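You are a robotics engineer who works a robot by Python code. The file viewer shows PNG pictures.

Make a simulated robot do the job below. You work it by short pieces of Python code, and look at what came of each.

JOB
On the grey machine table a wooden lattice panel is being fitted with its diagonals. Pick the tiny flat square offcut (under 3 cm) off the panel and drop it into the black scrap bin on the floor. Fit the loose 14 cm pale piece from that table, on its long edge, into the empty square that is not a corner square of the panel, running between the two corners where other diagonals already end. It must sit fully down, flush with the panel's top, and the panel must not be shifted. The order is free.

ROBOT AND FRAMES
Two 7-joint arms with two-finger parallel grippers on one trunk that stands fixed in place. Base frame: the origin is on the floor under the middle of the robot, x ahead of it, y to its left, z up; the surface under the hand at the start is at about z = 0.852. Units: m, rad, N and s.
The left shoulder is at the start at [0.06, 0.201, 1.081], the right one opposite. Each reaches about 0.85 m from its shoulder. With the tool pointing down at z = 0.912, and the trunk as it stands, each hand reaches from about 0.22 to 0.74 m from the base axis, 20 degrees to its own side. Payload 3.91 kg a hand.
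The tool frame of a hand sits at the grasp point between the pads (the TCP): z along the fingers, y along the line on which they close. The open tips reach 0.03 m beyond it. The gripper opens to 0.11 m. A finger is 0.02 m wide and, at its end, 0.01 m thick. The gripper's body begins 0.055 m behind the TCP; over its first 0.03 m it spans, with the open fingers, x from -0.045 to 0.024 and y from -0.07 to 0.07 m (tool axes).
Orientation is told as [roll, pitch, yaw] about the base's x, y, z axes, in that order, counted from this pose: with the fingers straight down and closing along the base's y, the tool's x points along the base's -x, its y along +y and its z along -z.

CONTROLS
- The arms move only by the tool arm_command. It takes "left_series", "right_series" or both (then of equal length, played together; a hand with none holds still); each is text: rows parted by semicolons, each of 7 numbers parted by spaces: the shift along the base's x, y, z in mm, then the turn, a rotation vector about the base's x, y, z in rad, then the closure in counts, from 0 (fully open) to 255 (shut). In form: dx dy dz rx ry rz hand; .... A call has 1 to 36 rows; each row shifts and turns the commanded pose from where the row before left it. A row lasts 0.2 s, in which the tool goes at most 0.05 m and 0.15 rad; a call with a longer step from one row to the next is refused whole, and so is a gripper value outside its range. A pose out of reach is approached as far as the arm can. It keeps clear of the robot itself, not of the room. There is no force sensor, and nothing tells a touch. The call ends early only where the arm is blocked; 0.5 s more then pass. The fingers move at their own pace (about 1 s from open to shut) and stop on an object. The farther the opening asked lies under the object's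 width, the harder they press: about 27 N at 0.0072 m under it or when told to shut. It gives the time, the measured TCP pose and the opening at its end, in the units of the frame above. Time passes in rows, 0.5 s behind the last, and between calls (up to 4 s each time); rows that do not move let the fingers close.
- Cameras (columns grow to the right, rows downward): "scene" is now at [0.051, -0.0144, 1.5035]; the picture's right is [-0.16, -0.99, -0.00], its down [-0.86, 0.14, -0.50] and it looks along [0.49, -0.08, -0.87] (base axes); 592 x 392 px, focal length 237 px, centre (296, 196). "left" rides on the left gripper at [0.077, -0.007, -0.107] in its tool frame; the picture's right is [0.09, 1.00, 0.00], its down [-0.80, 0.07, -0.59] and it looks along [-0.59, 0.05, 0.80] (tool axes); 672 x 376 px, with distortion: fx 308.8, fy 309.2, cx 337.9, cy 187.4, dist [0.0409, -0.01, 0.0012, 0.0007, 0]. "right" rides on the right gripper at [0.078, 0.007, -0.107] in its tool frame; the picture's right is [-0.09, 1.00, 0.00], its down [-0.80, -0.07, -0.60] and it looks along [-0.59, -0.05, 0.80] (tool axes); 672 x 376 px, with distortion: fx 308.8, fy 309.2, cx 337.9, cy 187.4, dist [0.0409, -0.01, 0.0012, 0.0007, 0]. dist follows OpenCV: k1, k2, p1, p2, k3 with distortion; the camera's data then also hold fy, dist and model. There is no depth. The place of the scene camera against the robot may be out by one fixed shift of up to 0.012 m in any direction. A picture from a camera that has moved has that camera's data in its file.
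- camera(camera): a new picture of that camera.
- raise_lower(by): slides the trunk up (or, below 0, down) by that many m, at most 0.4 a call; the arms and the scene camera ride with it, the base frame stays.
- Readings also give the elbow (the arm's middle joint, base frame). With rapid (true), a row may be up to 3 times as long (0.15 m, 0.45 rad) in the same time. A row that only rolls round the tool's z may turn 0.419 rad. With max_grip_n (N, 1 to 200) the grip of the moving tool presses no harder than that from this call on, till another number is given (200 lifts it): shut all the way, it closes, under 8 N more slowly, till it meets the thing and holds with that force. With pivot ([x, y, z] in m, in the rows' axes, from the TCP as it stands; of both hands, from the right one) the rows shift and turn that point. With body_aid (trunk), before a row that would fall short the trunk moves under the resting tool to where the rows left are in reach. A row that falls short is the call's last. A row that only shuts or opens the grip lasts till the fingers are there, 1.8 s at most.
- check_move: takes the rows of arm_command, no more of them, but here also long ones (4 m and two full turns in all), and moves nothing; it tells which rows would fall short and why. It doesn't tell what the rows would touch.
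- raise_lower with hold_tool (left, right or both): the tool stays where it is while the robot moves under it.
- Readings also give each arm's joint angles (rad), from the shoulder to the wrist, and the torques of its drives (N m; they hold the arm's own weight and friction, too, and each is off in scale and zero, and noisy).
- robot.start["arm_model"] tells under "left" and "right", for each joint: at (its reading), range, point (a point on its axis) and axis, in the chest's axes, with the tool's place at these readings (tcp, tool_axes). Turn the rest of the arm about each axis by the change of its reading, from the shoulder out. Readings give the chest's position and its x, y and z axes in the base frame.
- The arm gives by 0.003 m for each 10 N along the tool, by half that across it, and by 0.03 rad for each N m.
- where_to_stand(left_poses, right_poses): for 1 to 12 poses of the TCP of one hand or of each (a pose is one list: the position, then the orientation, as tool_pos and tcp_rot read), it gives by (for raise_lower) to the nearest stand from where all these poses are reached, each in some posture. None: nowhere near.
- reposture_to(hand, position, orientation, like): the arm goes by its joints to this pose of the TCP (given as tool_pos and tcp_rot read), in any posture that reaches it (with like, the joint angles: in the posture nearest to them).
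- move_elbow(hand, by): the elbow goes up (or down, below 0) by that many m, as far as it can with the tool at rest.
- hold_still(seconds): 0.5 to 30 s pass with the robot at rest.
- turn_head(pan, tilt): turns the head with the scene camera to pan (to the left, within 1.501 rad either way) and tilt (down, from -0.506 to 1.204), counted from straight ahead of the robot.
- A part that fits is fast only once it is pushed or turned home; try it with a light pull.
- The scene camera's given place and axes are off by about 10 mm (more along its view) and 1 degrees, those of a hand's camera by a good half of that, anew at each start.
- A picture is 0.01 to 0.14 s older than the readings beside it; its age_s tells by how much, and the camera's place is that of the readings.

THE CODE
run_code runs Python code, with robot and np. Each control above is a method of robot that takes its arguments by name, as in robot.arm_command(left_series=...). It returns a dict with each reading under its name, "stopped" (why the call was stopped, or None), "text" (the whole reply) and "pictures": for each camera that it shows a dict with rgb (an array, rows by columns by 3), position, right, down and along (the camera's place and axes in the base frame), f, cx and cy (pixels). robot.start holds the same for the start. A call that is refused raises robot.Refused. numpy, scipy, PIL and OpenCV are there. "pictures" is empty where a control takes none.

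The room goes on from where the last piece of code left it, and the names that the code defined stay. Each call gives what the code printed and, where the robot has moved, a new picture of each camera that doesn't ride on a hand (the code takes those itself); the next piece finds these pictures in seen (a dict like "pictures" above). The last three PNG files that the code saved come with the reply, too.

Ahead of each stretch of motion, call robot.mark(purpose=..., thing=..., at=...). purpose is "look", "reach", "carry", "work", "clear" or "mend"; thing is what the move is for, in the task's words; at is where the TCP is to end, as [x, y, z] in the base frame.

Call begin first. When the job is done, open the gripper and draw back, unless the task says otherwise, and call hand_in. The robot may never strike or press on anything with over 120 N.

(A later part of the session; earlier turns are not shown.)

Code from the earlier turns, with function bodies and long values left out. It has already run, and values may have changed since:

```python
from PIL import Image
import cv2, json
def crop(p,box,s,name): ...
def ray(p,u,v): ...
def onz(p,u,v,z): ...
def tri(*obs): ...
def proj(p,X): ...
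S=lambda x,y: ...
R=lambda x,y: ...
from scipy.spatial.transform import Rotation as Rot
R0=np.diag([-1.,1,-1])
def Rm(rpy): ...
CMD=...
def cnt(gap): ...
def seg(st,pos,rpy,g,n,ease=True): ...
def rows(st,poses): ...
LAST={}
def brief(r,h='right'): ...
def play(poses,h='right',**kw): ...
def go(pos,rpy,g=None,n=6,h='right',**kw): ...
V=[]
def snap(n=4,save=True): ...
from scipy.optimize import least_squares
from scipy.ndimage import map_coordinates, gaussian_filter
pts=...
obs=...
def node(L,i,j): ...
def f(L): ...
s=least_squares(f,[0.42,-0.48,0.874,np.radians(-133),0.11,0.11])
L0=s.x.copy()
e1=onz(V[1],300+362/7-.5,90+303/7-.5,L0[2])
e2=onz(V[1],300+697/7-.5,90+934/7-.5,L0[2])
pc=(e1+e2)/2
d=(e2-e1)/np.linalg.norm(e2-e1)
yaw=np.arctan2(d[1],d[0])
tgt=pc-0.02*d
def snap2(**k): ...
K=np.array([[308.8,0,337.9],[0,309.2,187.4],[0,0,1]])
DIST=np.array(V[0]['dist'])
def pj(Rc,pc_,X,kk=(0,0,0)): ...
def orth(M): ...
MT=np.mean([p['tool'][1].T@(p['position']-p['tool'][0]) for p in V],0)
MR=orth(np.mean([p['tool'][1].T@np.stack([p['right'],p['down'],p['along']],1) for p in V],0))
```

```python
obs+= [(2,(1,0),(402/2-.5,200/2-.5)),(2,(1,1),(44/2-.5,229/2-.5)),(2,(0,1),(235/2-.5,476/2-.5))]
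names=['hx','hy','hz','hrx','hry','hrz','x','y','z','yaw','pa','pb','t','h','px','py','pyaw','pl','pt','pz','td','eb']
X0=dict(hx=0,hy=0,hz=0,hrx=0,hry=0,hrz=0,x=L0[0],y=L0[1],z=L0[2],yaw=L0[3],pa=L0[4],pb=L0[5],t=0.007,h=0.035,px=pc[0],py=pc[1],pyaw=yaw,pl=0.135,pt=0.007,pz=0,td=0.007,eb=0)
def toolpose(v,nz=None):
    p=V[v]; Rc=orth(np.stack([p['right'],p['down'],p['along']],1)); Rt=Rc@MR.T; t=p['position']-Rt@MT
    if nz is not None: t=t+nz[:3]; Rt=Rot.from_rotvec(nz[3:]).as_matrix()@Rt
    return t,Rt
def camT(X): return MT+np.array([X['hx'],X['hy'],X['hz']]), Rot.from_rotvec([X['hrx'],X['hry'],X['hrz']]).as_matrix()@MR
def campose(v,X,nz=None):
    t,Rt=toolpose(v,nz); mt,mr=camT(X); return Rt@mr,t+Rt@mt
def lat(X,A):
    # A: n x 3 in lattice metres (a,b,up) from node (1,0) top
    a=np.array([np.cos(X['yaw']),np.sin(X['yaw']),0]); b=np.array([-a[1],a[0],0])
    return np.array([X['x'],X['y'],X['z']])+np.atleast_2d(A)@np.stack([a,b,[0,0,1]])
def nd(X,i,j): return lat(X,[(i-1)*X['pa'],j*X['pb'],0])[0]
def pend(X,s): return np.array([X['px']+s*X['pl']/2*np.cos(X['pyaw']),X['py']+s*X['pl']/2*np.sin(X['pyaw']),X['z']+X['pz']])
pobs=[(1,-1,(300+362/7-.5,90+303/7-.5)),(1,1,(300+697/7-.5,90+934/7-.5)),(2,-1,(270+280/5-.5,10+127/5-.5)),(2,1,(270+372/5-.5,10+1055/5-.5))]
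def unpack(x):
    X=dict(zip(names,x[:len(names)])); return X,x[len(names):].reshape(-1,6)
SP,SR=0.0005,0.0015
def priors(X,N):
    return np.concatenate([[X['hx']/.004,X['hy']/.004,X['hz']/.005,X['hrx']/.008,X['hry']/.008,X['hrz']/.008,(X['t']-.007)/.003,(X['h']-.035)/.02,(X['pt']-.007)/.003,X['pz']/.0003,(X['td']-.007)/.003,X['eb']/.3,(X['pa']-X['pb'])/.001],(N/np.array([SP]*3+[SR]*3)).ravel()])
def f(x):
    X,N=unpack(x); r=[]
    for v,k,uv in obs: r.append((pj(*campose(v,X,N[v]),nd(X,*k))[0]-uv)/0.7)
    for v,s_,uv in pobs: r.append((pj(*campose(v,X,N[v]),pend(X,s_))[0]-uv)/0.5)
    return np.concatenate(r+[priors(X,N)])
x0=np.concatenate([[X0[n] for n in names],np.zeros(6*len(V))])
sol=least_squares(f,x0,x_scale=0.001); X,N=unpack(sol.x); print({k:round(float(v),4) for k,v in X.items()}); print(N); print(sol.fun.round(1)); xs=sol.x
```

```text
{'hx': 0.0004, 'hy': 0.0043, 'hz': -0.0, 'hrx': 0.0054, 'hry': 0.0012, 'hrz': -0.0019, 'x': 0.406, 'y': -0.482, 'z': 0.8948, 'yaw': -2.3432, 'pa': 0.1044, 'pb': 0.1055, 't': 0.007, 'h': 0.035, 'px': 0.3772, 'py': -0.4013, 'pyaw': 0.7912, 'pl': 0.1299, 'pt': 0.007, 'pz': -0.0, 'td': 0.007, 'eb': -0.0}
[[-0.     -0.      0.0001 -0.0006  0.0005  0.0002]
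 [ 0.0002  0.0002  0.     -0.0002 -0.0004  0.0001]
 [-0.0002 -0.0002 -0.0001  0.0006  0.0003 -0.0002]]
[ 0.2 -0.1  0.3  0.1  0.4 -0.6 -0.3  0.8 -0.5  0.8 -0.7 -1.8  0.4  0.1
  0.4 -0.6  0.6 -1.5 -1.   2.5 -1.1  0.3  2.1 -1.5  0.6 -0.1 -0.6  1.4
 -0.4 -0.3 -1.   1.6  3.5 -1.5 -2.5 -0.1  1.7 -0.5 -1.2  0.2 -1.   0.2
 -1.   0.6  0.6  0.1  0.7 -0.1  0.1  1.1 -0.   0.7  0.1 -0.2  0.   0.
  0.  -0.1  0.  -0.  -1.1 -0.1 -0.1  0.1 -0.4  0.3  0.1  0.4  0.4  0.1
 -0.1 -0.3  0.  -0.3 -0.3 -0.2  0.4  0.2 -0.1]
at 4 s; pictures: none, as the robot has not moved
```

```python
DIAG=[((0,2),(1,3)),((0,2),(1,1)),((1,3),(2,2)),((1,1),(2,2)),((2,2),(3,3)),((2,2),(3,1)),((2,0),(3,1)),((3,1),(4,2)),((3,3),(4,2)),((3,1),(4,0))]
def edge_table():
    # each sample: node A (i,j), node B, s, side, kind (0 strip,1 diagonal), height(0 top)
    E=[]
    for i in range(5):
        for j in range(4):
            for di,dj in((1,0),(0,1)):
                if i+di<5 and j+dj<4:
                    for s_ in np.linspace(.16,.84,9):
                        for sd in(-1,1): E.append((i,j,i+di,j+dj,s_,sd,0))
        for s_ in(.12,.2,.28):
            for sd in(-1,1): E.append((i,0,i,-1,s_,sd,0))
    for A,B in DIAG:
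        for s_ in np.linspace(.16,.84,10):
            for sd in(-1,1): E.append((*A,*B,s_,sd,1))
    return np.array(E,float)
ET=edge_table()
def epts(X,E):
    A=np.stack([(E[:,0]-1)*X['pa'],E[:,1]*X['pb']],1); B=np.stack([(E[:,2]-1)*X['pa'],E[:,3]*X['pb']],1)
    d=B-A; d/=np.linalg.norm(d,axis=1)[:,None]; n=np.stack([-d[:,1],d[:,0]],1)*E[:,5:6]
    th=np.where(E[:,6]==0,X['t'],X['td'])[:,None]
    C=A+(B-A)*E[:,4:5]; Pp=C+n*th/2
    z=np.zeros((len(E),1))
    return lat(X,np.hstack([Pp,z])),lat(X,np.hstack([Pp+d*.002,z])),lat(X,np.hstack([C,z]))
def piece_table():
    E=[(0,s_,sd) for s_ in np.linspace(-.85,.85,18) for sd in(-1,1)]
    E+=[(e,s_,sd) for e in(-1,1) for s_ in(.4,.6) for sd in(-1,1)]
    return np.array(E,float)
PT=piece_table()
def ppts_local(X,E):
    l,t=X['pl']/2,X['pt']/2; e,s_,sd=E.T
    side=e==0
    Pp=np.where(side[:,None],np.stack([s_*l,sd*t],1),np.stack([e*(l-s_*t),sd*s_*t],1))
    D=np.where(side[:,None],np.array([[1.,0]]),np.stack([-e,sd],1)/2**.5)
    C=np.where(side[:,None],np.stack([s_*l,0*t*sd],1),np.stack([e*(l-1.5*t),0*sd],1))
    return Pp,Pp+D*.001,C
def ppts(X,E):
    c,s_=np.cos(X['pyaw']),np.sin(X['pyaw']); M=np.array([[c,s_,0],[-s_,c,0]]); o=np.array([X['px'],X['py'],X['z']+X['pz']])
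    return [o+q@M for q in ppts_local(X,E)]
def samp(img,uv): return np.stack([map_coordinates(img[...,c],[uv[...,1],uv[...,0]],order=3,mode='nearest',prefilter=False) for c in range(3)],-1)
from scipy.ndimage import spline_filter
def prep(p):
    if 'sp' not in p:
        p['sp']=np.stack([spline_filter(p['f32'][...,c].astype(float),3) for c in range(3)],-1)
        f_=p['f32']; g=(f_[...,0]-f_[...,1]<4)&(f_.mean(2)<150)
        uu,vv=np.meshgrid(np.arange(672),np.arange(376)); g|=vv>(273-(uu-88)*(31/507))-2
        g=cv2.morphologyEx(g.astype(np.uint8),cv2.MORPH_OPEN,np.ones((3,3)))
        p['mask']=cv2.dilate(g,np.ones((9,9)))>0
def find_edges(v,cam,pts3,rng):
    p=V[v]; prep(p); a,b,c=[pj(*cam,q) for q in pts3]
    zc=(pts3[0]-cam[1])@cam[0][:,2]
    t=b-a; t/=np.linalg.norm(t,axis=1)[:,None]; n=np.stack([-t[:,1],t[:,0]],1); hw=np.sum((a-c)*n,1); n*=np.sign(hw)[:,None]; hw=abs(hw)
    cc=(pts3[0]-cam[1])@cam[0]; infov=(zc>.03)&(np.hypot(cc[:,0],cc[:,1])<1.4*zc)
    ok=infov&(a[:,0]>5)&(a[:,0]<666)&(a[:,1]>4)&(a[:,1]<370)&(hw>1.3)
    out=[]; ss=np.arange(-rng-1,rng+1.01,.125)
    for k in np.where(ok)[0]:
        if p['mask'][int(a[k,1]),int(a[k,0])]: continue
        uv=a[k]+ss[:,None,None]*n[k]+np.array([-1.5,-.5,.5,1.5])[None,:,None]*t[k]
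        pr=samp(p['sp'],uv).mean(1)
        ins=samp(p['sp'],c[k][None])[0]
        if ins[0]<150 or ins[0]-ins[2]<30: continue
        g=(pr[8:]-pr[:-8]); sm=ss[4:-4]
        w=np.array([1,.6,-.1]); gg=-(g@w)
        gm=np.linalg.norm(g,axis=1)*((gg>0)|(g[:,2]>8))
        m=np.argmax(gm*np.exp(-.5*(sm/(rng*1.2))**2))
        while 0<m<len(gm)-1 and (gm[m+1]>gm[m] or gm[m-1]>gm[m]): m+=1 if gm[m+1]>gm[m] else -1
        if m in(0,len(gm)-1) or gm[m]<14: continue
        dd=.5*(gm[m-1]-gm[m+1])/(gm[m-1]-2*gm[m]+gm[m+1]-1e-9)
        out.append((k,*(a[k]+(sm[m]+dd*.125)*n[k]),*n[k],gm[m]))
    return np.array(out).reshape(-1,6)
PIECE_VIEWS=[0,1,2]
def fit(xs,rngs=(2.5,1.5,1.2),views=None,verbose=True):
    if len(xs)<len(names)+6*len(V): xs=np.concatenate([xs,np.zeros(len(names)+6*len(V)-len(xs))])
    views=range(len(V)) if views is None else views
    for rng in rngs:
        X,N=unpack(xs); M=[]
        for v in views:
            cam=campose(v,X,N[v]); m=find_edges(v,cam,epts(X,ET),rng)
            if len(m): M.append((v,epts,ET[m[:,0].astype(int)],m))
            if v in PIECE_VIEWS:
                m=find_edges(v,cam,ppts(X,PT),rng)
                if len(m): M.append((v,ppts,PT[m[:,0].astype(int)],m))
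        def res(x):
            X,N=unpack(x); return [np.sum((pj(*campose(v,X,N[v]),fn(X,E)[0])-m[:,1:3])*m[:,3:5],1)+X['eb'] for v,fn,E,m in M]
        def f(x):
            X,N=unpack(x); r=np.concatenate(res(x))/0.3; r=np.sign(r)*np.sqrt(2*np.log1p(r*r/2))*0.6
            return np.concatenate([r,priors(X,N)])
        sol=least_squares(f,xs,x_scale=0.001); xs=sol.x
    X,N=unpack(xs); C=np.linalg.inv(sol.jac.T@sol.jac); sd=np.sqrt(np.diag(C))
    if verbose:
        print(' '.join('%s=%.4f(%.4f)'%(n,X[n],s_) for n,s_ in zip(names,sd))); print(N)
        print([(v,fn.__name__,len(r),round(float(np.median(abs(r))),2)) for (v,fn,E,m),r in zip(M,res(xs))])
    return xs,M,res(xs)
def overlay(v,xs,M,name,box=(0,0,672,280),s=2,extra=()):
    X,N=unpack(xs); cam=campose(v,X,N[v])
    im=np.array(Image.fromarray(V[v]['rgb']).crop(box).resize(((box[2]-box[0])*s,(box[3]-box[1])*s),Image.BICUBIC))
    T=lambda q:tuple(np.round(((np.array(q)+.5-box[:2])*s-.5)*16).astype(int).clip(-10**6,10**6).tolist())
    for vv,fn,E,m in M:
        if vv==v:
            for q in pj(*cam,fn(X,E)[0]): cv2.circle(im,T(q),20,(255,0,0),-1,cv2.LINE_AA,4)
            for q in m[:,1:3]: cv2.circle(im,T(q),14,(0,0,255),-1,cv2.LINE_AA,4)
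    for poly,col in extra:
        q=pj(*cam,np.array(poly))
        for a,b in zip(q[:-1],q[1:]): cv2.line(im,T(a),T(b),col,1,cv2.LINE_AA,4)
    Image.fromarray(im).save(name)
xs,M,rs=fit(xs)
for v in range(3): overlay(v,xs,M,'o%d.png'%v,box=(0,0,480,280),s=3)
```

```text
hx=-0.0028(0.0020) hy=0.0011(0.0015) hz=0.0001(0.0050) hrx=-0.0007(0.0012) hry=0.0070(0.0011) hrz=0.0002(0.0067) x=0.4108(0.0021) y=-0.4822(0.0025) z=0.8897(0.0051) yaw=-2.3472(0.0067) pa=0.1058(0.0004) pb=0.1059(0.0005) t=0.0068(0.0001) h=0.0350(0.0200) px=0.3822(0.0017) py=-0.4004(0.0022) pyaw=0.7882(0.0069) pl=0.1320(0.0007) pt=0.0069(0.0001) pz=0.0000(0.0003) td=0.0068(0.0001) eb=0.1613(0.0455)
[[-0.0001 -0.0002 -0.0002 -0.0004 -0.0003 -0.0011]
 [ 0.0003  0.0005  0.0004  0.0002 -0.0003  0.0015]
 [-0.0001 -0.0002 -0.0002 -0.0004  0.0009 -0.0004]]
[(0, 'epts', 415, 0.05), (0, 'ppts', 19, 0.12), (1, 'epts', 330, 0.05), (1, 'ppts', 44, 0.17), (2, 'epts', 108, 0.06), (2, 'ppts', 44, 0.11)]
at 4 s; pictures: o0.png, o1.png, o2.png
```

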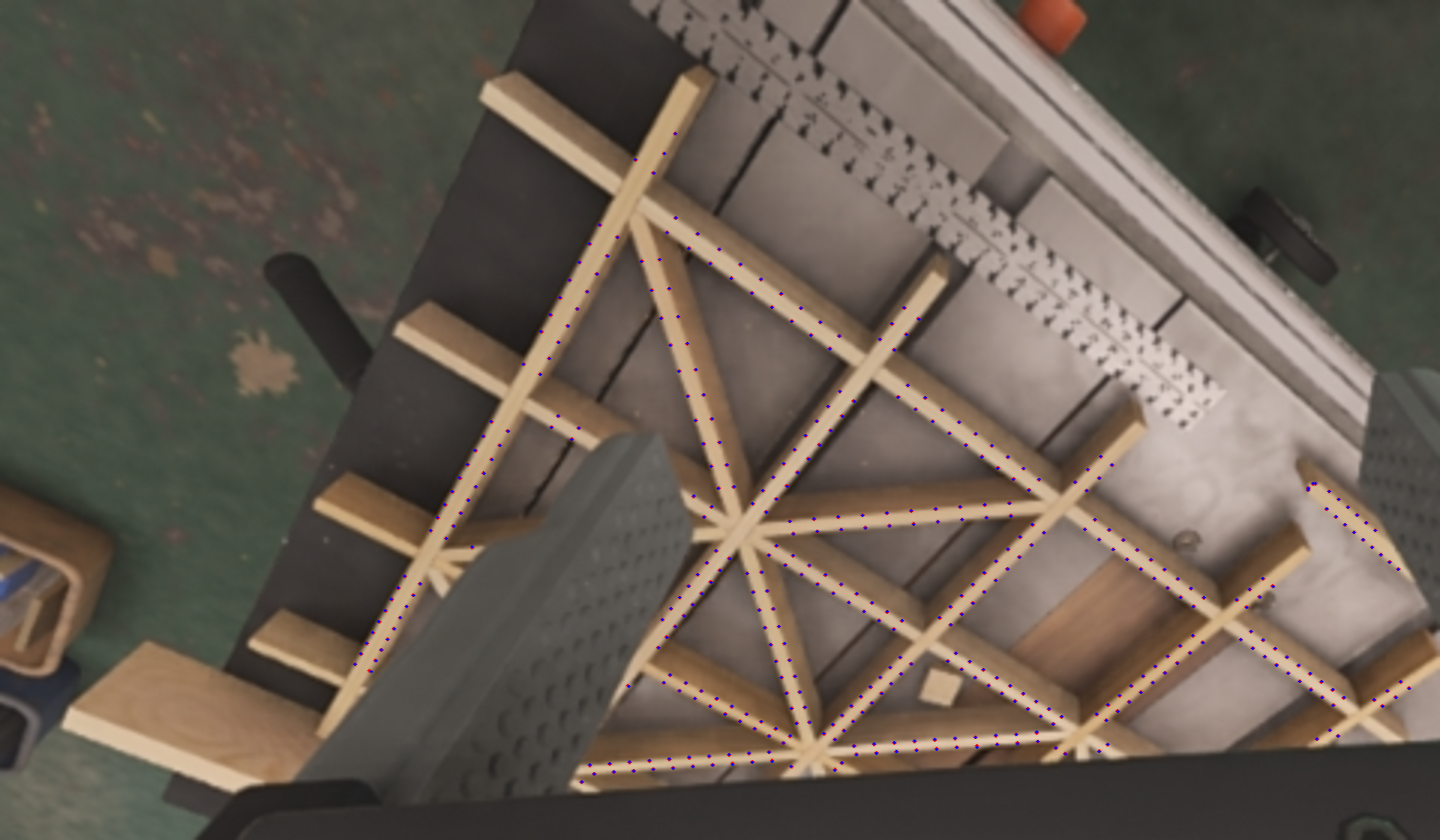

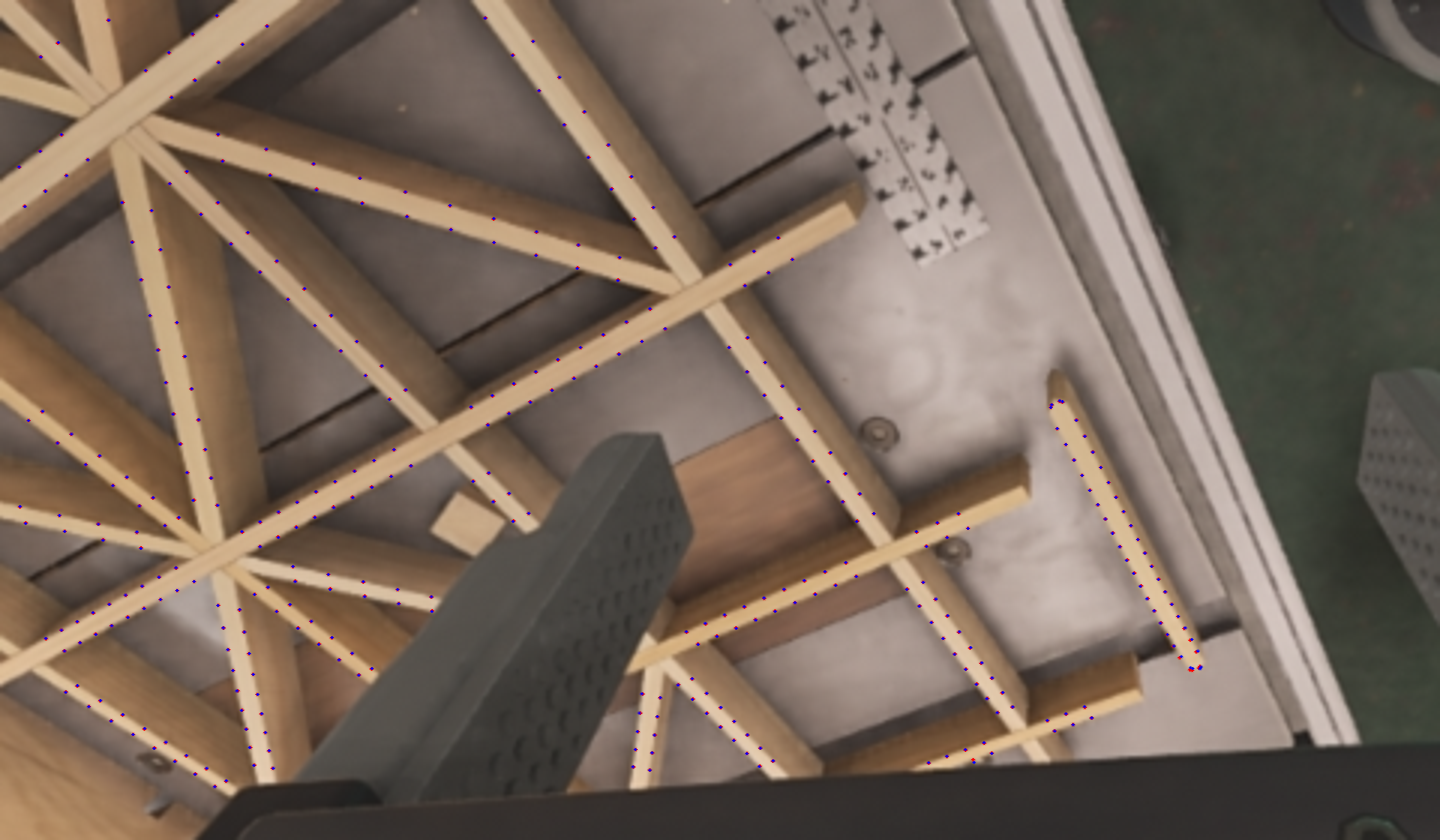

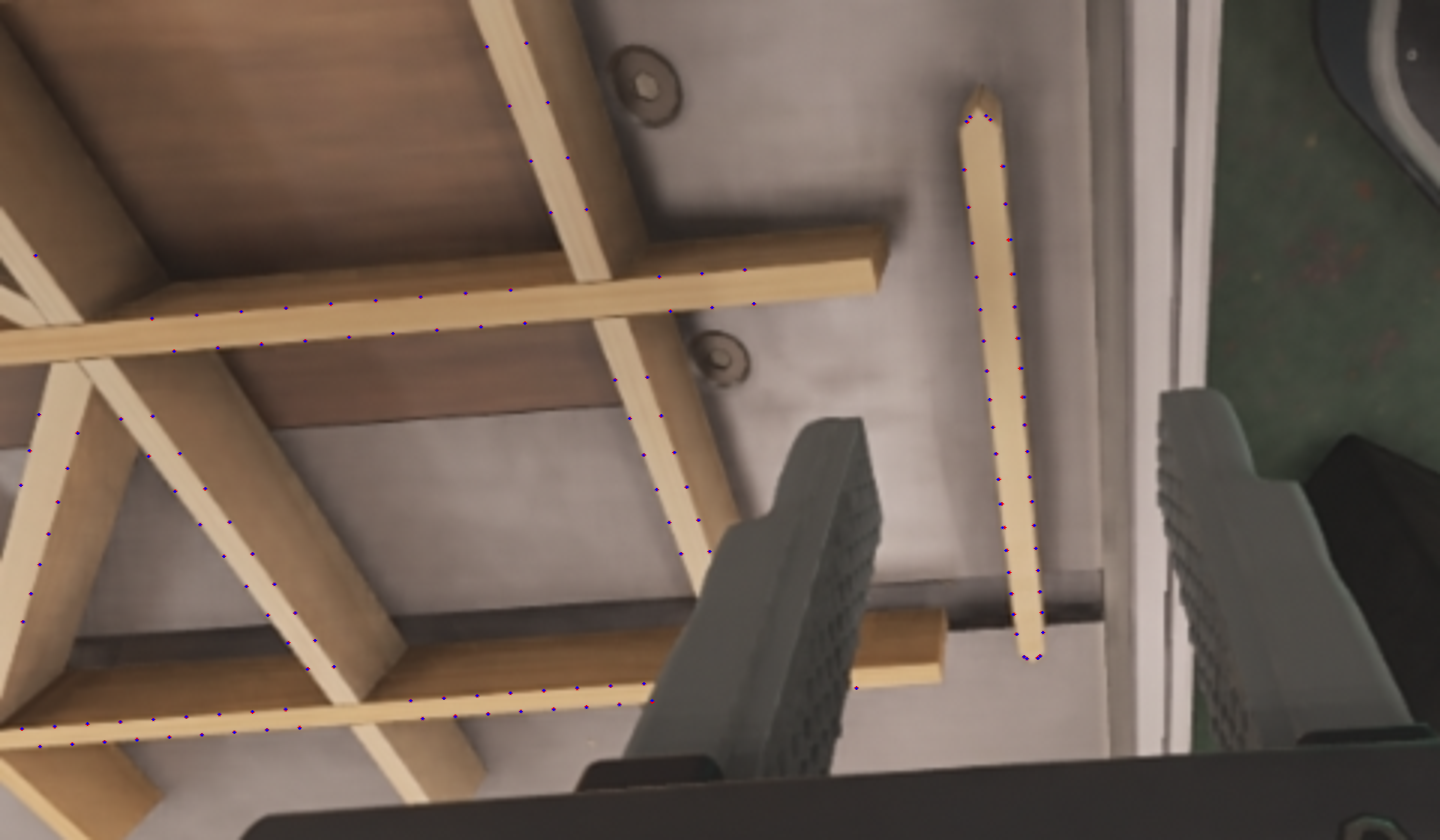

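```python
SPZ=0.01
def priors(X,N):
    return np.concatenate([[X['hx']/.004,X['hy']/.004,X['hz']/.005,X['hrx']/.008,X['hry']/.008,X['hrz']/.008,(X['t']-.007)/.003,(X['h']-.035)/.02,(X['pt']-.007)/.003,X['pz']/SPZ,(X['td']-.007)/.003,X['eb']/.3,(X['pa']-X['pb'])/.001],(N/np.array([SP]*3+[SR]*3)).ravel()])
xs,M,rs=fit(xs,rngs=(1.5,1.2,1.2))
X,N=unpack(xs)
def hlines(h):
    ex=[]; t=X['t']/2
    for i in(0,1,2):
        ex.append((lat(X,[[(i-1)*X['pa']+t,b_,-h] for b_ in np.linspace(-.045,.1,12)]),(0,255,0)))
    for j in(0,1):
        ex.append((lat(X,[[a_,j*X['pb']-t,-h] for a_ in np.linspace(-.1,.1,12)]),(0,255,0)))
    return ex
overlay(2,xs,[],'o2.png',box=(0,0,400,280),s=3,extra=hlines(0.035))
crop(V[2],(240,110,440,270),6,'a.png')
crop(V[1],(180,110,260,200),8,'b.png')
```

```text
hx=-0.0028(0.0020) hy=0.0011(0.0015) hz=0.0001(0.0050) hrx=-0.0008(0.0012) hry=0.0071(0.0011) hrz=0.0002(0.0067) x=0.4109(0.0021) y=-0.4822(0.0025) z=0.8896(0.0051) yaw=-2.3472(0.0067) pa=0.1058(0.0005) pb=0.1059(0.0005) t=0.0068(0.0001) h=0.0350(0.0200) px=0.3822(0.0018) py=-0.4004(0.0022) pyaw=0.7882(0.0069) pl=0.1320(0.0008) pt=0.0069(0.0001) pz=0.0002(0.0009) td=0.0068(0.0001) eb=0.1617(0.0456)
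[[-0.0001 -0.0002 -0.0002 -0.0004 -0.0003 -0.0011]
 [ 0.0003  0.0005  0.0004  0.0001 -0.0003  0.0015]
 [-0.0001 -0.0002 -0.0002 -0.0004  0.0009 -0.0004]]
[(0, 'epts', 415, 0.05), (0, 'ppts', 19, 0.12), (1, 'epts', 330, 0.05), (1, 'ppts', 44, 0.17), (2, 'epts', 107, 0.06), (2, 'ppts', 44, 0.11)]
at 4 s; pictures: o2.png, a.png, b.png
```

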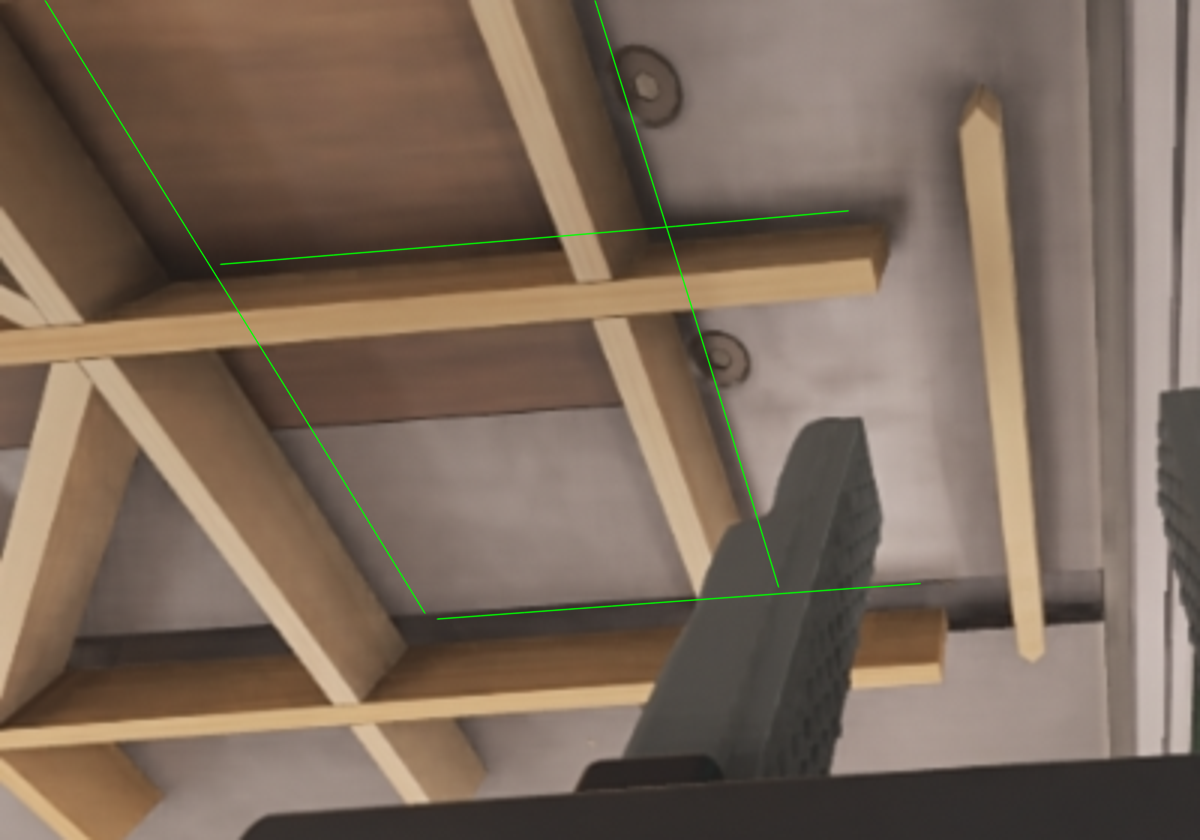

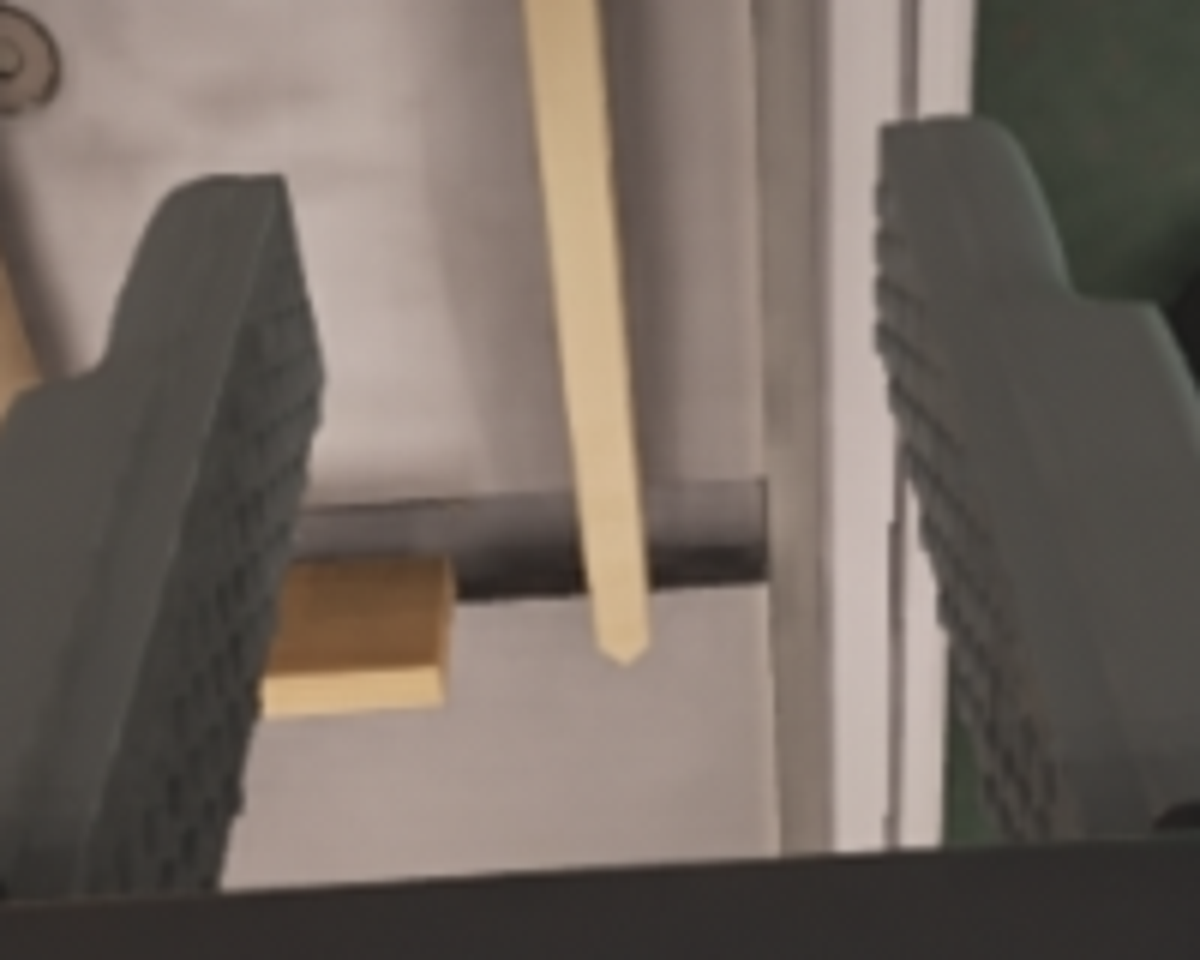

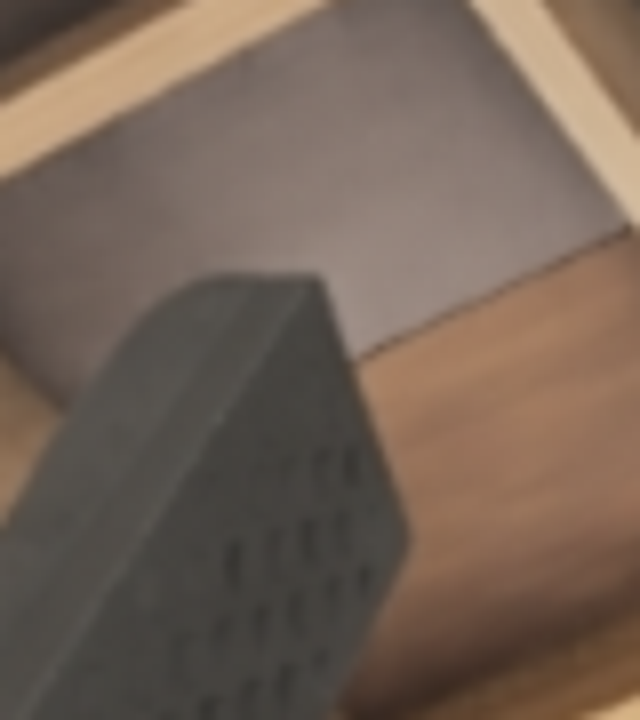

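```python
FT=[((240+285/6-.5,110+175/6-.5),1,-.0225),((240+325/6-.5,110+375/6-.5),-1,-.0225),((240+882/6-.5,110+125/6-.5),1,.0225),((240+877/6-.5,110+345/6-.5),-1,.0225),
    ((180+320/8-.5,110+275/8-.5),1,-.055),((180+412/8-.5,110+535/8-.5),-1,-.055),((916/2-.5,250/2-.5),1,.055),((906/2-.5,319/2-.5),-1,.055)]
mt,mr=camT(X)
def camray(uv,mr):
    x,y=cv2.undistortPoints(np.array([[uv]],float),K,DIST)[0,0]; return mr@np.array([x,y,1])
for uv,sx,y in FT:
    d=camray(uv,mr); print(sx,y,mt+d*(0.03-mt[2])/d[2])
def g(q):
    return np.concatenate([pj(mr,mt+q[:3],[sx*q[3],y+np.sign(y)*q[4],0.03])[0]-uv for uv,sx,y in FT])
s2=least_squares(g,[0,0,0,.01,0],x_scale=.001); print(s2.x,s2.fun.round(1))
# strip height from bottom corners in view 2
cam=campose(2,X,N[2])
def onzc(cam,uv,z):
    d=camray(uv,cam[0]); return cam[1]+d*(z-cam[1][2])/d[2]
for top,bot in [((872,258),(887,225)),((940,661),(946,610)),((358,701),(408,647)),((979,107),(983,86))]:
    T_=onzc(cam,np.array(top)/3-.5,X['z'])
    r=least_squares(lambda h:pj(*cam,T_-[0,0,h[0]])[0]-(np.array(bot)/3-.5),[.02]); print(T_,r.x,r.fun)
crop(V[1],(430,110,510,200),8,'b.png')
```

```text
1 -0.0225 [ 0.0056 -0.0231  0.03  ]
-1 -0.0225 [-0.0142 -0.0233  0.03  ]
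1 0.0225 [0.0057 0.026  0.03  ]
-1 0.0225 [-0.0154  0.0257  0.03  ]
1 -0.055 [ 0.0056 -0.0572  0.03  ]
-1 -0.055 [-0.014  -0.0572  0.03  ]
1 0.055 [0.0056 0.0598 0.03  ]
-1 0.055 [-0.0136  0.0599  0.03  ]
[ 0.0008 -0.0017  0.0063  0.0095  0.0009] [-0.1 -0.1  0.2  0.1 -0.4  0.2  0.3 -1.8 -0.1  0.   0.1  0.4  0.3 -0.
 -0.2  1.1]
[ 0.3693 -0.4464  0.8896] [0.0217] [-0.7675 -0.2875]
[ 0.4442 -0.3723  0.8896] [0.021] [-0.3228 -0.0318]
[ 0.555  -0.4818  0.8896] [0.0228] [-1.2192 -0.9905]
[ 0.3354 -0.4471  0.8896] [0.0201] [-0.2119 -0.0338]
at 4 s; pictures: b.png
```

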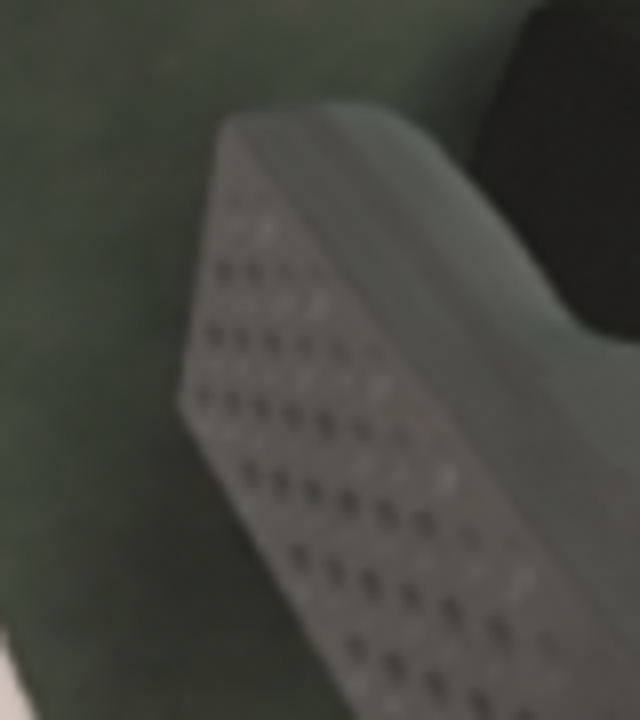

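```python
old=list(names); Xo,No=unpack(xs)
names=old+['fw','fo']; Xo.update(fw=0.0095,fo=0.0009); xs=np.concatenate([[Xo[n] for n in names],No.ravel()])
FT2=[FT[i] for i in(0,1,2,4,5)]+[((430+226/8-.5,110+118/8-.5),1,.055),((430+178/8-.5,110+402/8-.5),-1,.055)]
SPZ=0.0005
def priors(X,N):
    mt,mr=camT(X)
    q=pj(mr,mt,np.array([[sx*X['fw'],y+np.sign(y)*X['fo'],0.03] for uv,sx,y in FT2]))-np.array([uv for uv,_,_ in FT2])
    return np.concatenate([q.ravel()/0.7,[(X['fw']-.01)/.001,X['fo']/.001,X['hx']/.004,X['hy']/.004,X['hz']/.005,X['hrx']/.008,X['hry']/.008,X['hrz']/.008,(X['t']-.007)/.003,(X['h']-.0215)/.02,(X['pt']-.007)/.003,X['pz']/SPZ,(X['td']-.007)/.003,X['eb']/.3,(X['pa']-X['pb'])/.001],(N/np.array([SP]*3+[SR]*3)).ravel()])
xs,M,rs=fit(xs,rngs=(1.2,1.2)); X,N=unpack(xs)
for v in range(3):
    t,Rt=toolpose(v,N[v]); print(v,t,Rot.from_matrix(Rt@R0).as_euler('xyz'),V[v]['tool'][0],V[v].get('cmd',[0])[0])
```

```text
hx=-0.0020(0.0005) hy=-0.0005(0.0003) hz=0.0061(0.0009) hrx=-0.0007(0.0012) hry=0.0069(0.0011) hrz=0.0017(0.0023) x=0.4115(0.0008) y=-0.4840(0.0005) z=0.8828(0.0013) yaw=-2.3489(0.0024) pa=0.1062(0.0003) pb=0.1063(0.0003) t=0.0068(0.0001) h=0.0215(0.0200) px=0.3829(0.0008) py=-0.4019(0.0006) pyaw=0.7866(0.0027) pl=0.1325(0.0006) pt=0.0069(0.0001) pz=0.0000(0.0004) td=0.0068(0.0001) eb=0.1616(0.0455) fw=0.0095(0.0002) fo=0.0010(0.0003)
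[[ 0.0001 -0.0003 -0.     -0.0005 -0.0006 -0.0012]
 [ 0.0003  0.0006  0.0004  0.0001 -0.0003  0.0014]
 [-0.0004 -0.0002 -0.0004 -0.0004  0.0012 -0.0006]]
[(0, 'epts', 415, 0.05), (0, 'ppts', 19, 0.12), (1, 'epts', 330, 0.05), (1, 'ppts', 44, 0.17), (2, 'epts', 107, 0.06), (2, 'ppts', 44, 0.11)]
0 [ 0.1825 -0.5678  1.1394] [0.0012 0.0008 0.0007] [ 0.1827 -0.568   1.1401] 0
1 [ 0.2842 -0.479   1.0519] [-0.0016 -0.0055  0.411 ] [ 0.284  -0.4796  1.0517] 0
2 [ 0.3642 -0.4163  0.9616] [-0.0015 -0.0051  0.7919] [ 0.3639 -0.4159  0.9611] [ 0.3654 -0.4173  0.962 ]
at 4 s; pictures: none, as the robot has not moved
```

```python
d=np.array([np.cos(X['pyaw']),np.sin(X['pyaw']),0]); G=np.array([X['px'],X['py'],X['z']-0.0215+0.036])-0.006*d
robot.mark(purpose='reach',thing='loose 14 cm pale piece',at=G.round(4).tolist())
Gc=G+[0.001,-0.0008,0]; rp=[0.001,0.004,X['pyaw']-0.001]
a=seg(CMD['right'],Gc+[0,0,0.03],rp,cnt(0.026),3,ease=False); b=seg(a[-1],Gc,rp,None,3)
play(a+b); snap2()
PIECE_VIEWS=[0,1,2,3]
xs,M,rs=fit(xs,rngs=(4,2.5,1.5,1.2)); X,N=unpack(xs)
t,Rt=toolpose(3,N[3]); print(t,Rot.from_matrix(Rt@R0).as_euler('xyz')); print([Rt.T@(pend(X,s_)-t) for s_ in(-1,1)])
```

```text
t 5.7 stopped None pos [0.3778, -0.4059, 0.8962] rot [-0.003, 0.001, 0.784] gap 0.0264
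  cmd [ 0.3797 -0.407   0.8973] [0.001  0.004  0.7856] q [0.637, 0.431, 0.143, 1.911, -0.585, 0.707, -0.864] tau [-3.35, -12.76, 2.16, -3.23, -0.07, -0.09, 0.07] chest [0.0022, -0.0005, 1.0803]
hx=-0.0021(0.0005) hy=-0.0005(0.0003) hz=0.0062(0.0009) hrx=-0.0011(0.0011) hry=0.0076(0.0010) hrz=0.0021(0.0022) x=0.4109(0.0007) y=-0.4844(0.0005) z=0.8832(0.0011) yaw=-2.3493(0.0022) pa=0.1060(0.0002) pb=0.1060(0.0002) t=0.0068(0.0001) h=0.0215(0.0200) px=0.3823(0.0006) py=-0.4025(0.0005) pyaw=0.7866(0.0024) pl=0.1322(0.0005) pt=0.0069(0.0001) pz=0.0001(0.0004) td=0.0068(0.0001) eb=0.1641(0.0381) fw=0.0094(0.0002) fo=0.0009(0.0003)
[[ 0.0001 -0.0004 -0.0002 -0.0007 -0.0009 -0.0013]
 [ 0.0001  0.0003  0.0003 -0.0001 -0.0007  0.0013]
 [-0.0008 -0.0006 -0.0003 -0.0006  0.0007 -0.0005]
 [ 0.0006  0.0007  0.0002  0.0002  0.0015 -0.    ]]
[(0, 'epts', 414, 0.05), (0, 'ppts', 19, 0.15), (1, 'epts', 330, 0.05), (1, 'ppts', 44, 0.19), (2, 'epts', 108, 0.06), (2, 'ppts', 44, 0.12), (3, 'epts', 40, 0.08), (3, 'ppts', 29, 0.22)]
[ 0.3777 -0.4062  0.8973] [-0.0038  0.001   0.7839]
[array([ 0.0602, -0.0008,  0.0141]), array([-0.072 , -0.0004,  0.0139])]
at 6 s; pictures: scene, v3.png
```

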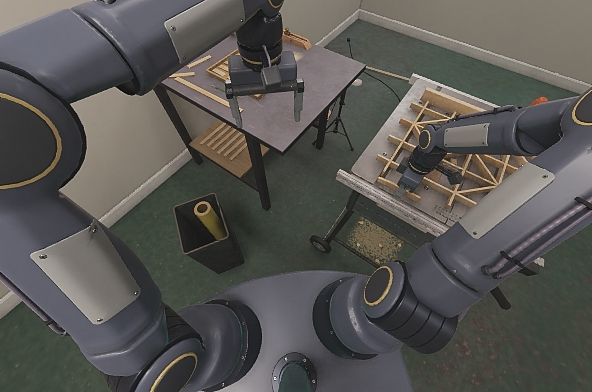

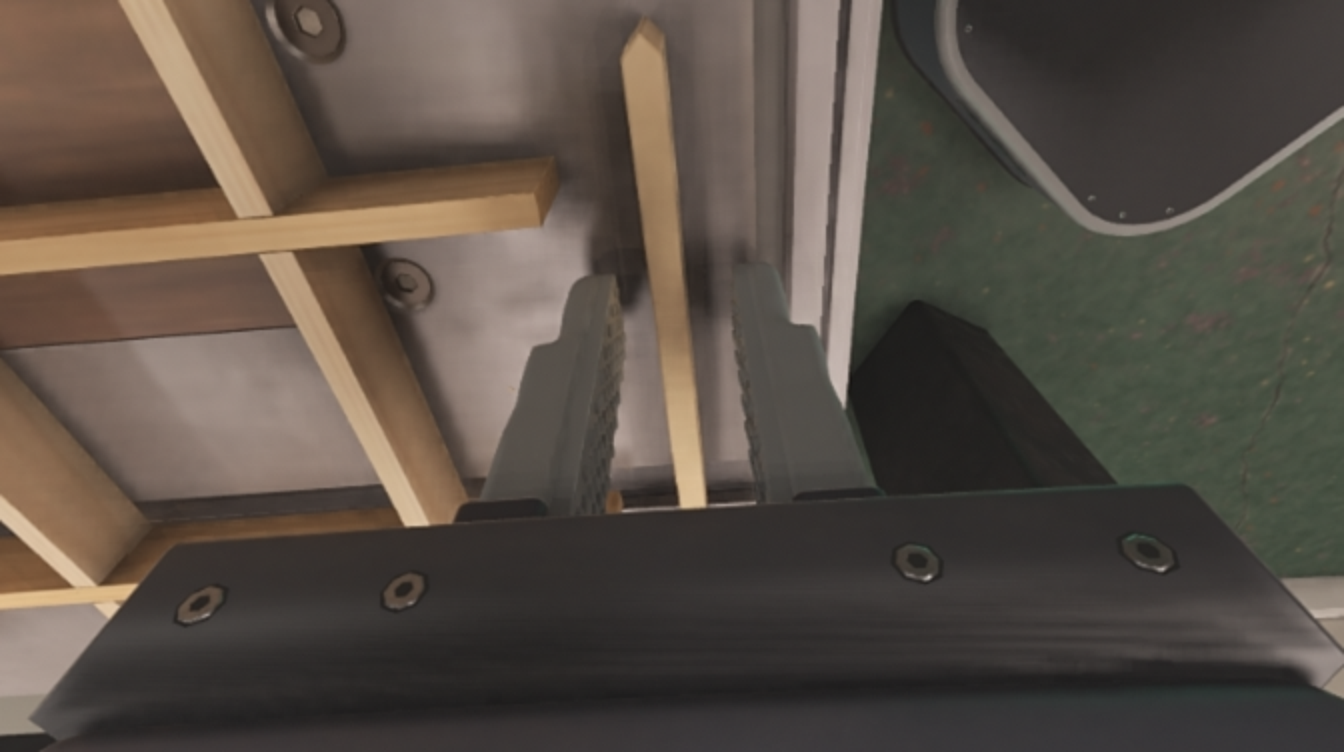

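```python
st=CMD['right']; r=play([[st[0],st[1],255]])
snap2(save=False)
A,B=nd(X,2,0),nd(X,1,1); cc=(A+B)/2; dd=(B-A)/np.linalg.norm(B-A); yw=np.arctan2(dd[1],dd[0]); print(A,B,cc,yw)
if 0.002<r['right_finger_gap']<0.01:
    PL=cc-0.006*dd; PL[2]=0.8973
    robot.mark(purpose='carry',thing='loose 14 cm pale piece into the empty square',at=PL.round(4).tolist())
    st=CMD['right']; p0=st[0]; p3=PL+[0.0015,-0.001,0.036]; r0=st[1]; r1=Rot.from_euler('xyz',[0.002,0.004,yw]); rv=(r1*r0.inv()).as_rotvec()
    poses=[[p0+[0,0,dz],r0,255] for dz in(0.008,0.024,0.042)]
    n=9
    for i in range(1,n+1):
        t=i/n; s_=3*t*t-2*t**3; s_=.7*s_+.3*t
        q=p0+(p3-p0)*s_; q[2]=p0[2]+0.042+(0.036-0.042)*t+0.022*np.sin(np.pi*t**.75)
        poses.append([q,Rot.from_rotvec(rv*s_)*r0,255])
    play(poses); snap2()
```

```text
t 6.4 stopped None pos [0.3779, -0.4055, 0.8963] rot [-0.001, 0.001, 0.784] gap 0.0058
  cmd [ 0.3797 -0.407   0.8973] [0.001  0.004  0.7856] q [0.637, 0.433, 0.143, 1.911, -0.583, 0.707, -0.866] tau [-2.92, -12.55, 2.11, -3.44, 0.04, 0.02, 0.01] chest [0.0022, -0.0005, 1.0803]
[ 0.3365 -0.5598  0.8832] [ 0.4863 -0.5588  0.8832] [ 0.4114 -0.5593  0.8832] 0.006593650158536797
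t 9.3 stopped None pos [0.4057, -0.5589, 0.9337] rot [0.0, 0.006, 0.008] gap 0.0058
  cmd [ 0.4069 -0.5603  0.9333] [0.002  0.004  0.0066] q [0.775, 0.545, 0.052, 1.391, -0.346, 0.995, -0.581] tau [-2.88, -16.05, 1.63, -4.93, -0.04, -0.07, 0.02] chest [0.0022, -0.0007, 1.0805]
at 9 s; pictures: scene, v5.png
```

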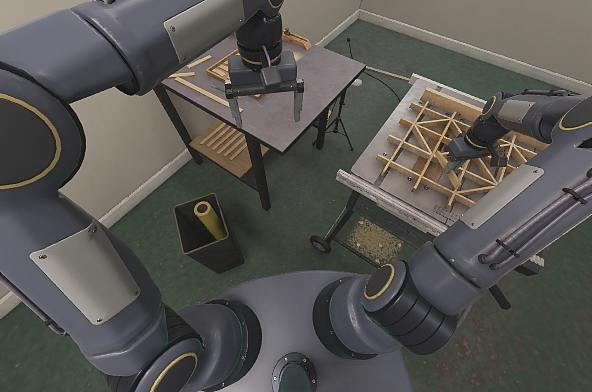

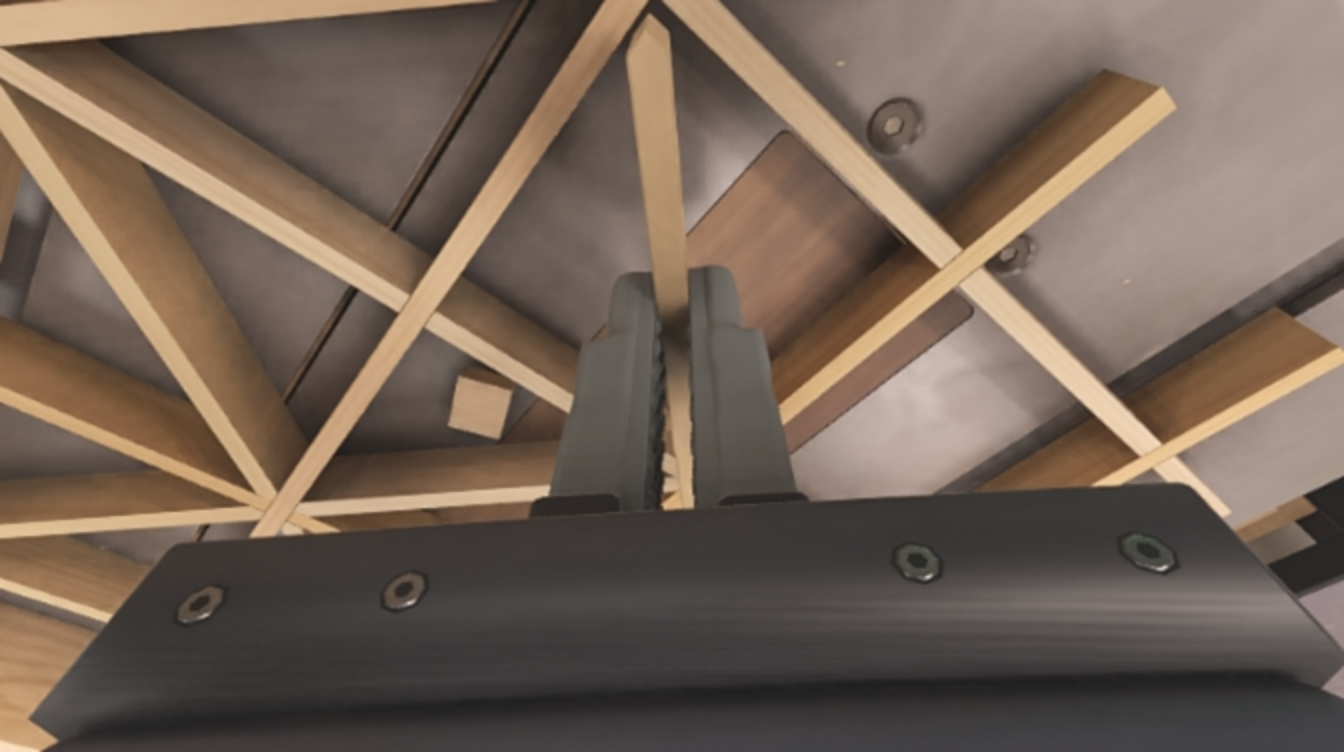

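```python
PIECE_VIEWS=[0,1,2,3]
xs,M,rs=fit(xs,rngs=(5,3,1.5,1.2),views=[0,1,2,3,4,5]); X,N=unpack(xs)
def held(v,z0=0.0140):
    mt,mr=camT(X); cam=(mr,mt); q=np.array([-0.006,0,0.])
    def P3(q,E):
        c,s_=np.cos(q[2]),np.sin(q[2]); Mx=np.array([[c,s_,0],[-s_,c,0]]); return [np.array([q[0],q[1],z0])+w@Mx for w in ppts_local(X,E)]
    for rng in(4,2,1.2):
        m=find_edges(v,cam,P3(q,PT),rng); E=PT[m[:,0].astype(int)]
        r=least_squares(lambda q:np.sum((pj(*cam,P3(q,E)[0])-m[:,1:3])*m[:,3:5],1)+X['eb'],q,loss='soft_l1',f_scale=.2,x_scale=.001); q=r.x
    return q,len(m),np.median(abs(r.fun))
print(held(4),held(5))
def inlat(Pw):
    # coordinates along / across the target diagonal from the cell centre, and above the panel top
    A,B=nd(X,2,0),nd(X,1,1); c=(A+B)/2; d=(B-A)/np.linalg.norm(B-A); return np.stack([d,[-d[1],d[0],0],[0,0,1]])@(Pw-c)
def report(v,z0=0.0140):
    q=held(v,z0)[0]; t,Rt=toolpose(v,N[v]); print('tool',t,Rot.from_matrix(Rt@R0).as_euler('xyz'))
    for s_ in(1,-1):
        w=np.array([q[0]+s_*X['pl']/2*np.cos(q[2]),q[1]+s_*X['pl']/2*np.sin(q[2]),z0]); print('end top',inlat(t+Rt@w)*1000,'bottom',inlat(t+Rt@(w+[0,0,.0215]))*1000)
    print('half inner diagonal',(X['pa']-X['t'])*2**.5*500)
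report(5)
overlay(5,xs,M,'o5.png',box=(0,0,672,280),s=2)
crop(V[5],(190,150,310,260),8,'a.png')
```

```text
hx=-0.0021(0.0005) hy=-0.0005(0.0002) hz=0.0061(0.0008) hrx=-0.0011(0.0009) hry=0.0078(0.0008) hrz=0.0018(0.0018) x=0.4110(0.0006) y=-0.4846(0.0003) z=0.8829(0.0010) yaw=-2.3485(0.0018) pa=0.1060(0.0002) pb=0.1062(0.0002) t=0.0068(0.0001) h=0.0215(0.0200) px=0.3824(0.0005) py=-0.4027(0.0004) pyaw=0.7872(0.0021) pl=0.1323(0.0005) pt=0.0070(0.0001) pz=0.0001(0.0004) td=0.0069(0.0001) eb=0.1400(0.0330) fw=0.0094(0.0002) fo=0.0009(0.0003)
[[ 0.0001 -0.0007 -0.0002 -0.0011 -0.0011 -0.0009]
 [ 0.0001  0.0001  0.0002 -0.0003 -0.001   0.0017]
 [-0.0007 -0.0008 -0.0004 -0.0007  0.0007 -0.0002]
 [ 0.0006  0.0005  0.      0.0002  0.0015  0.0002]
 [ 0.0005  0.0006 -0.      0.0002  0.0009  0.0009]
 [-0.0006  0.0002  0.0003 -0.0002 -0.0002 -0.0021]]
[(0, 'epts', 415, 0.05), (0, 'ppts', 19, 0.13), (1, 'epts', 330, 0.05), (1, 'ppts', 44, 0.19), (2, 'epts', 108, 0.06), (2, 'ppts', 44, 0.13), (3, 'epts', 40, 0.08), (3, 'ppts', 29, 0.22), (4, 'epts', 40, 0.08), (5, 'epts', 190, 0.08)]
(array([-0.0056,  0.    ,  0.0049]), 18, np.float64(0.2726915437529555)) (array([-0.0038,  0.0002,  0.0048]), 17, np.float64(0.3154717577981272))
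tool [ 0.4048 -0.5604  0.9331] [-0.0008  0.0048  0.0085]
end top [-69.2348  -0.3851  36.4921] bottom [-69.3377  -0.4014  14.9924]
end top [63.0964 -0.8453 35.8591] bottom [62.9935 -0.8616 14.3594]
half inner diagonal 70.15020797333565
at 9 s; pictures: o5.png, a.png
```

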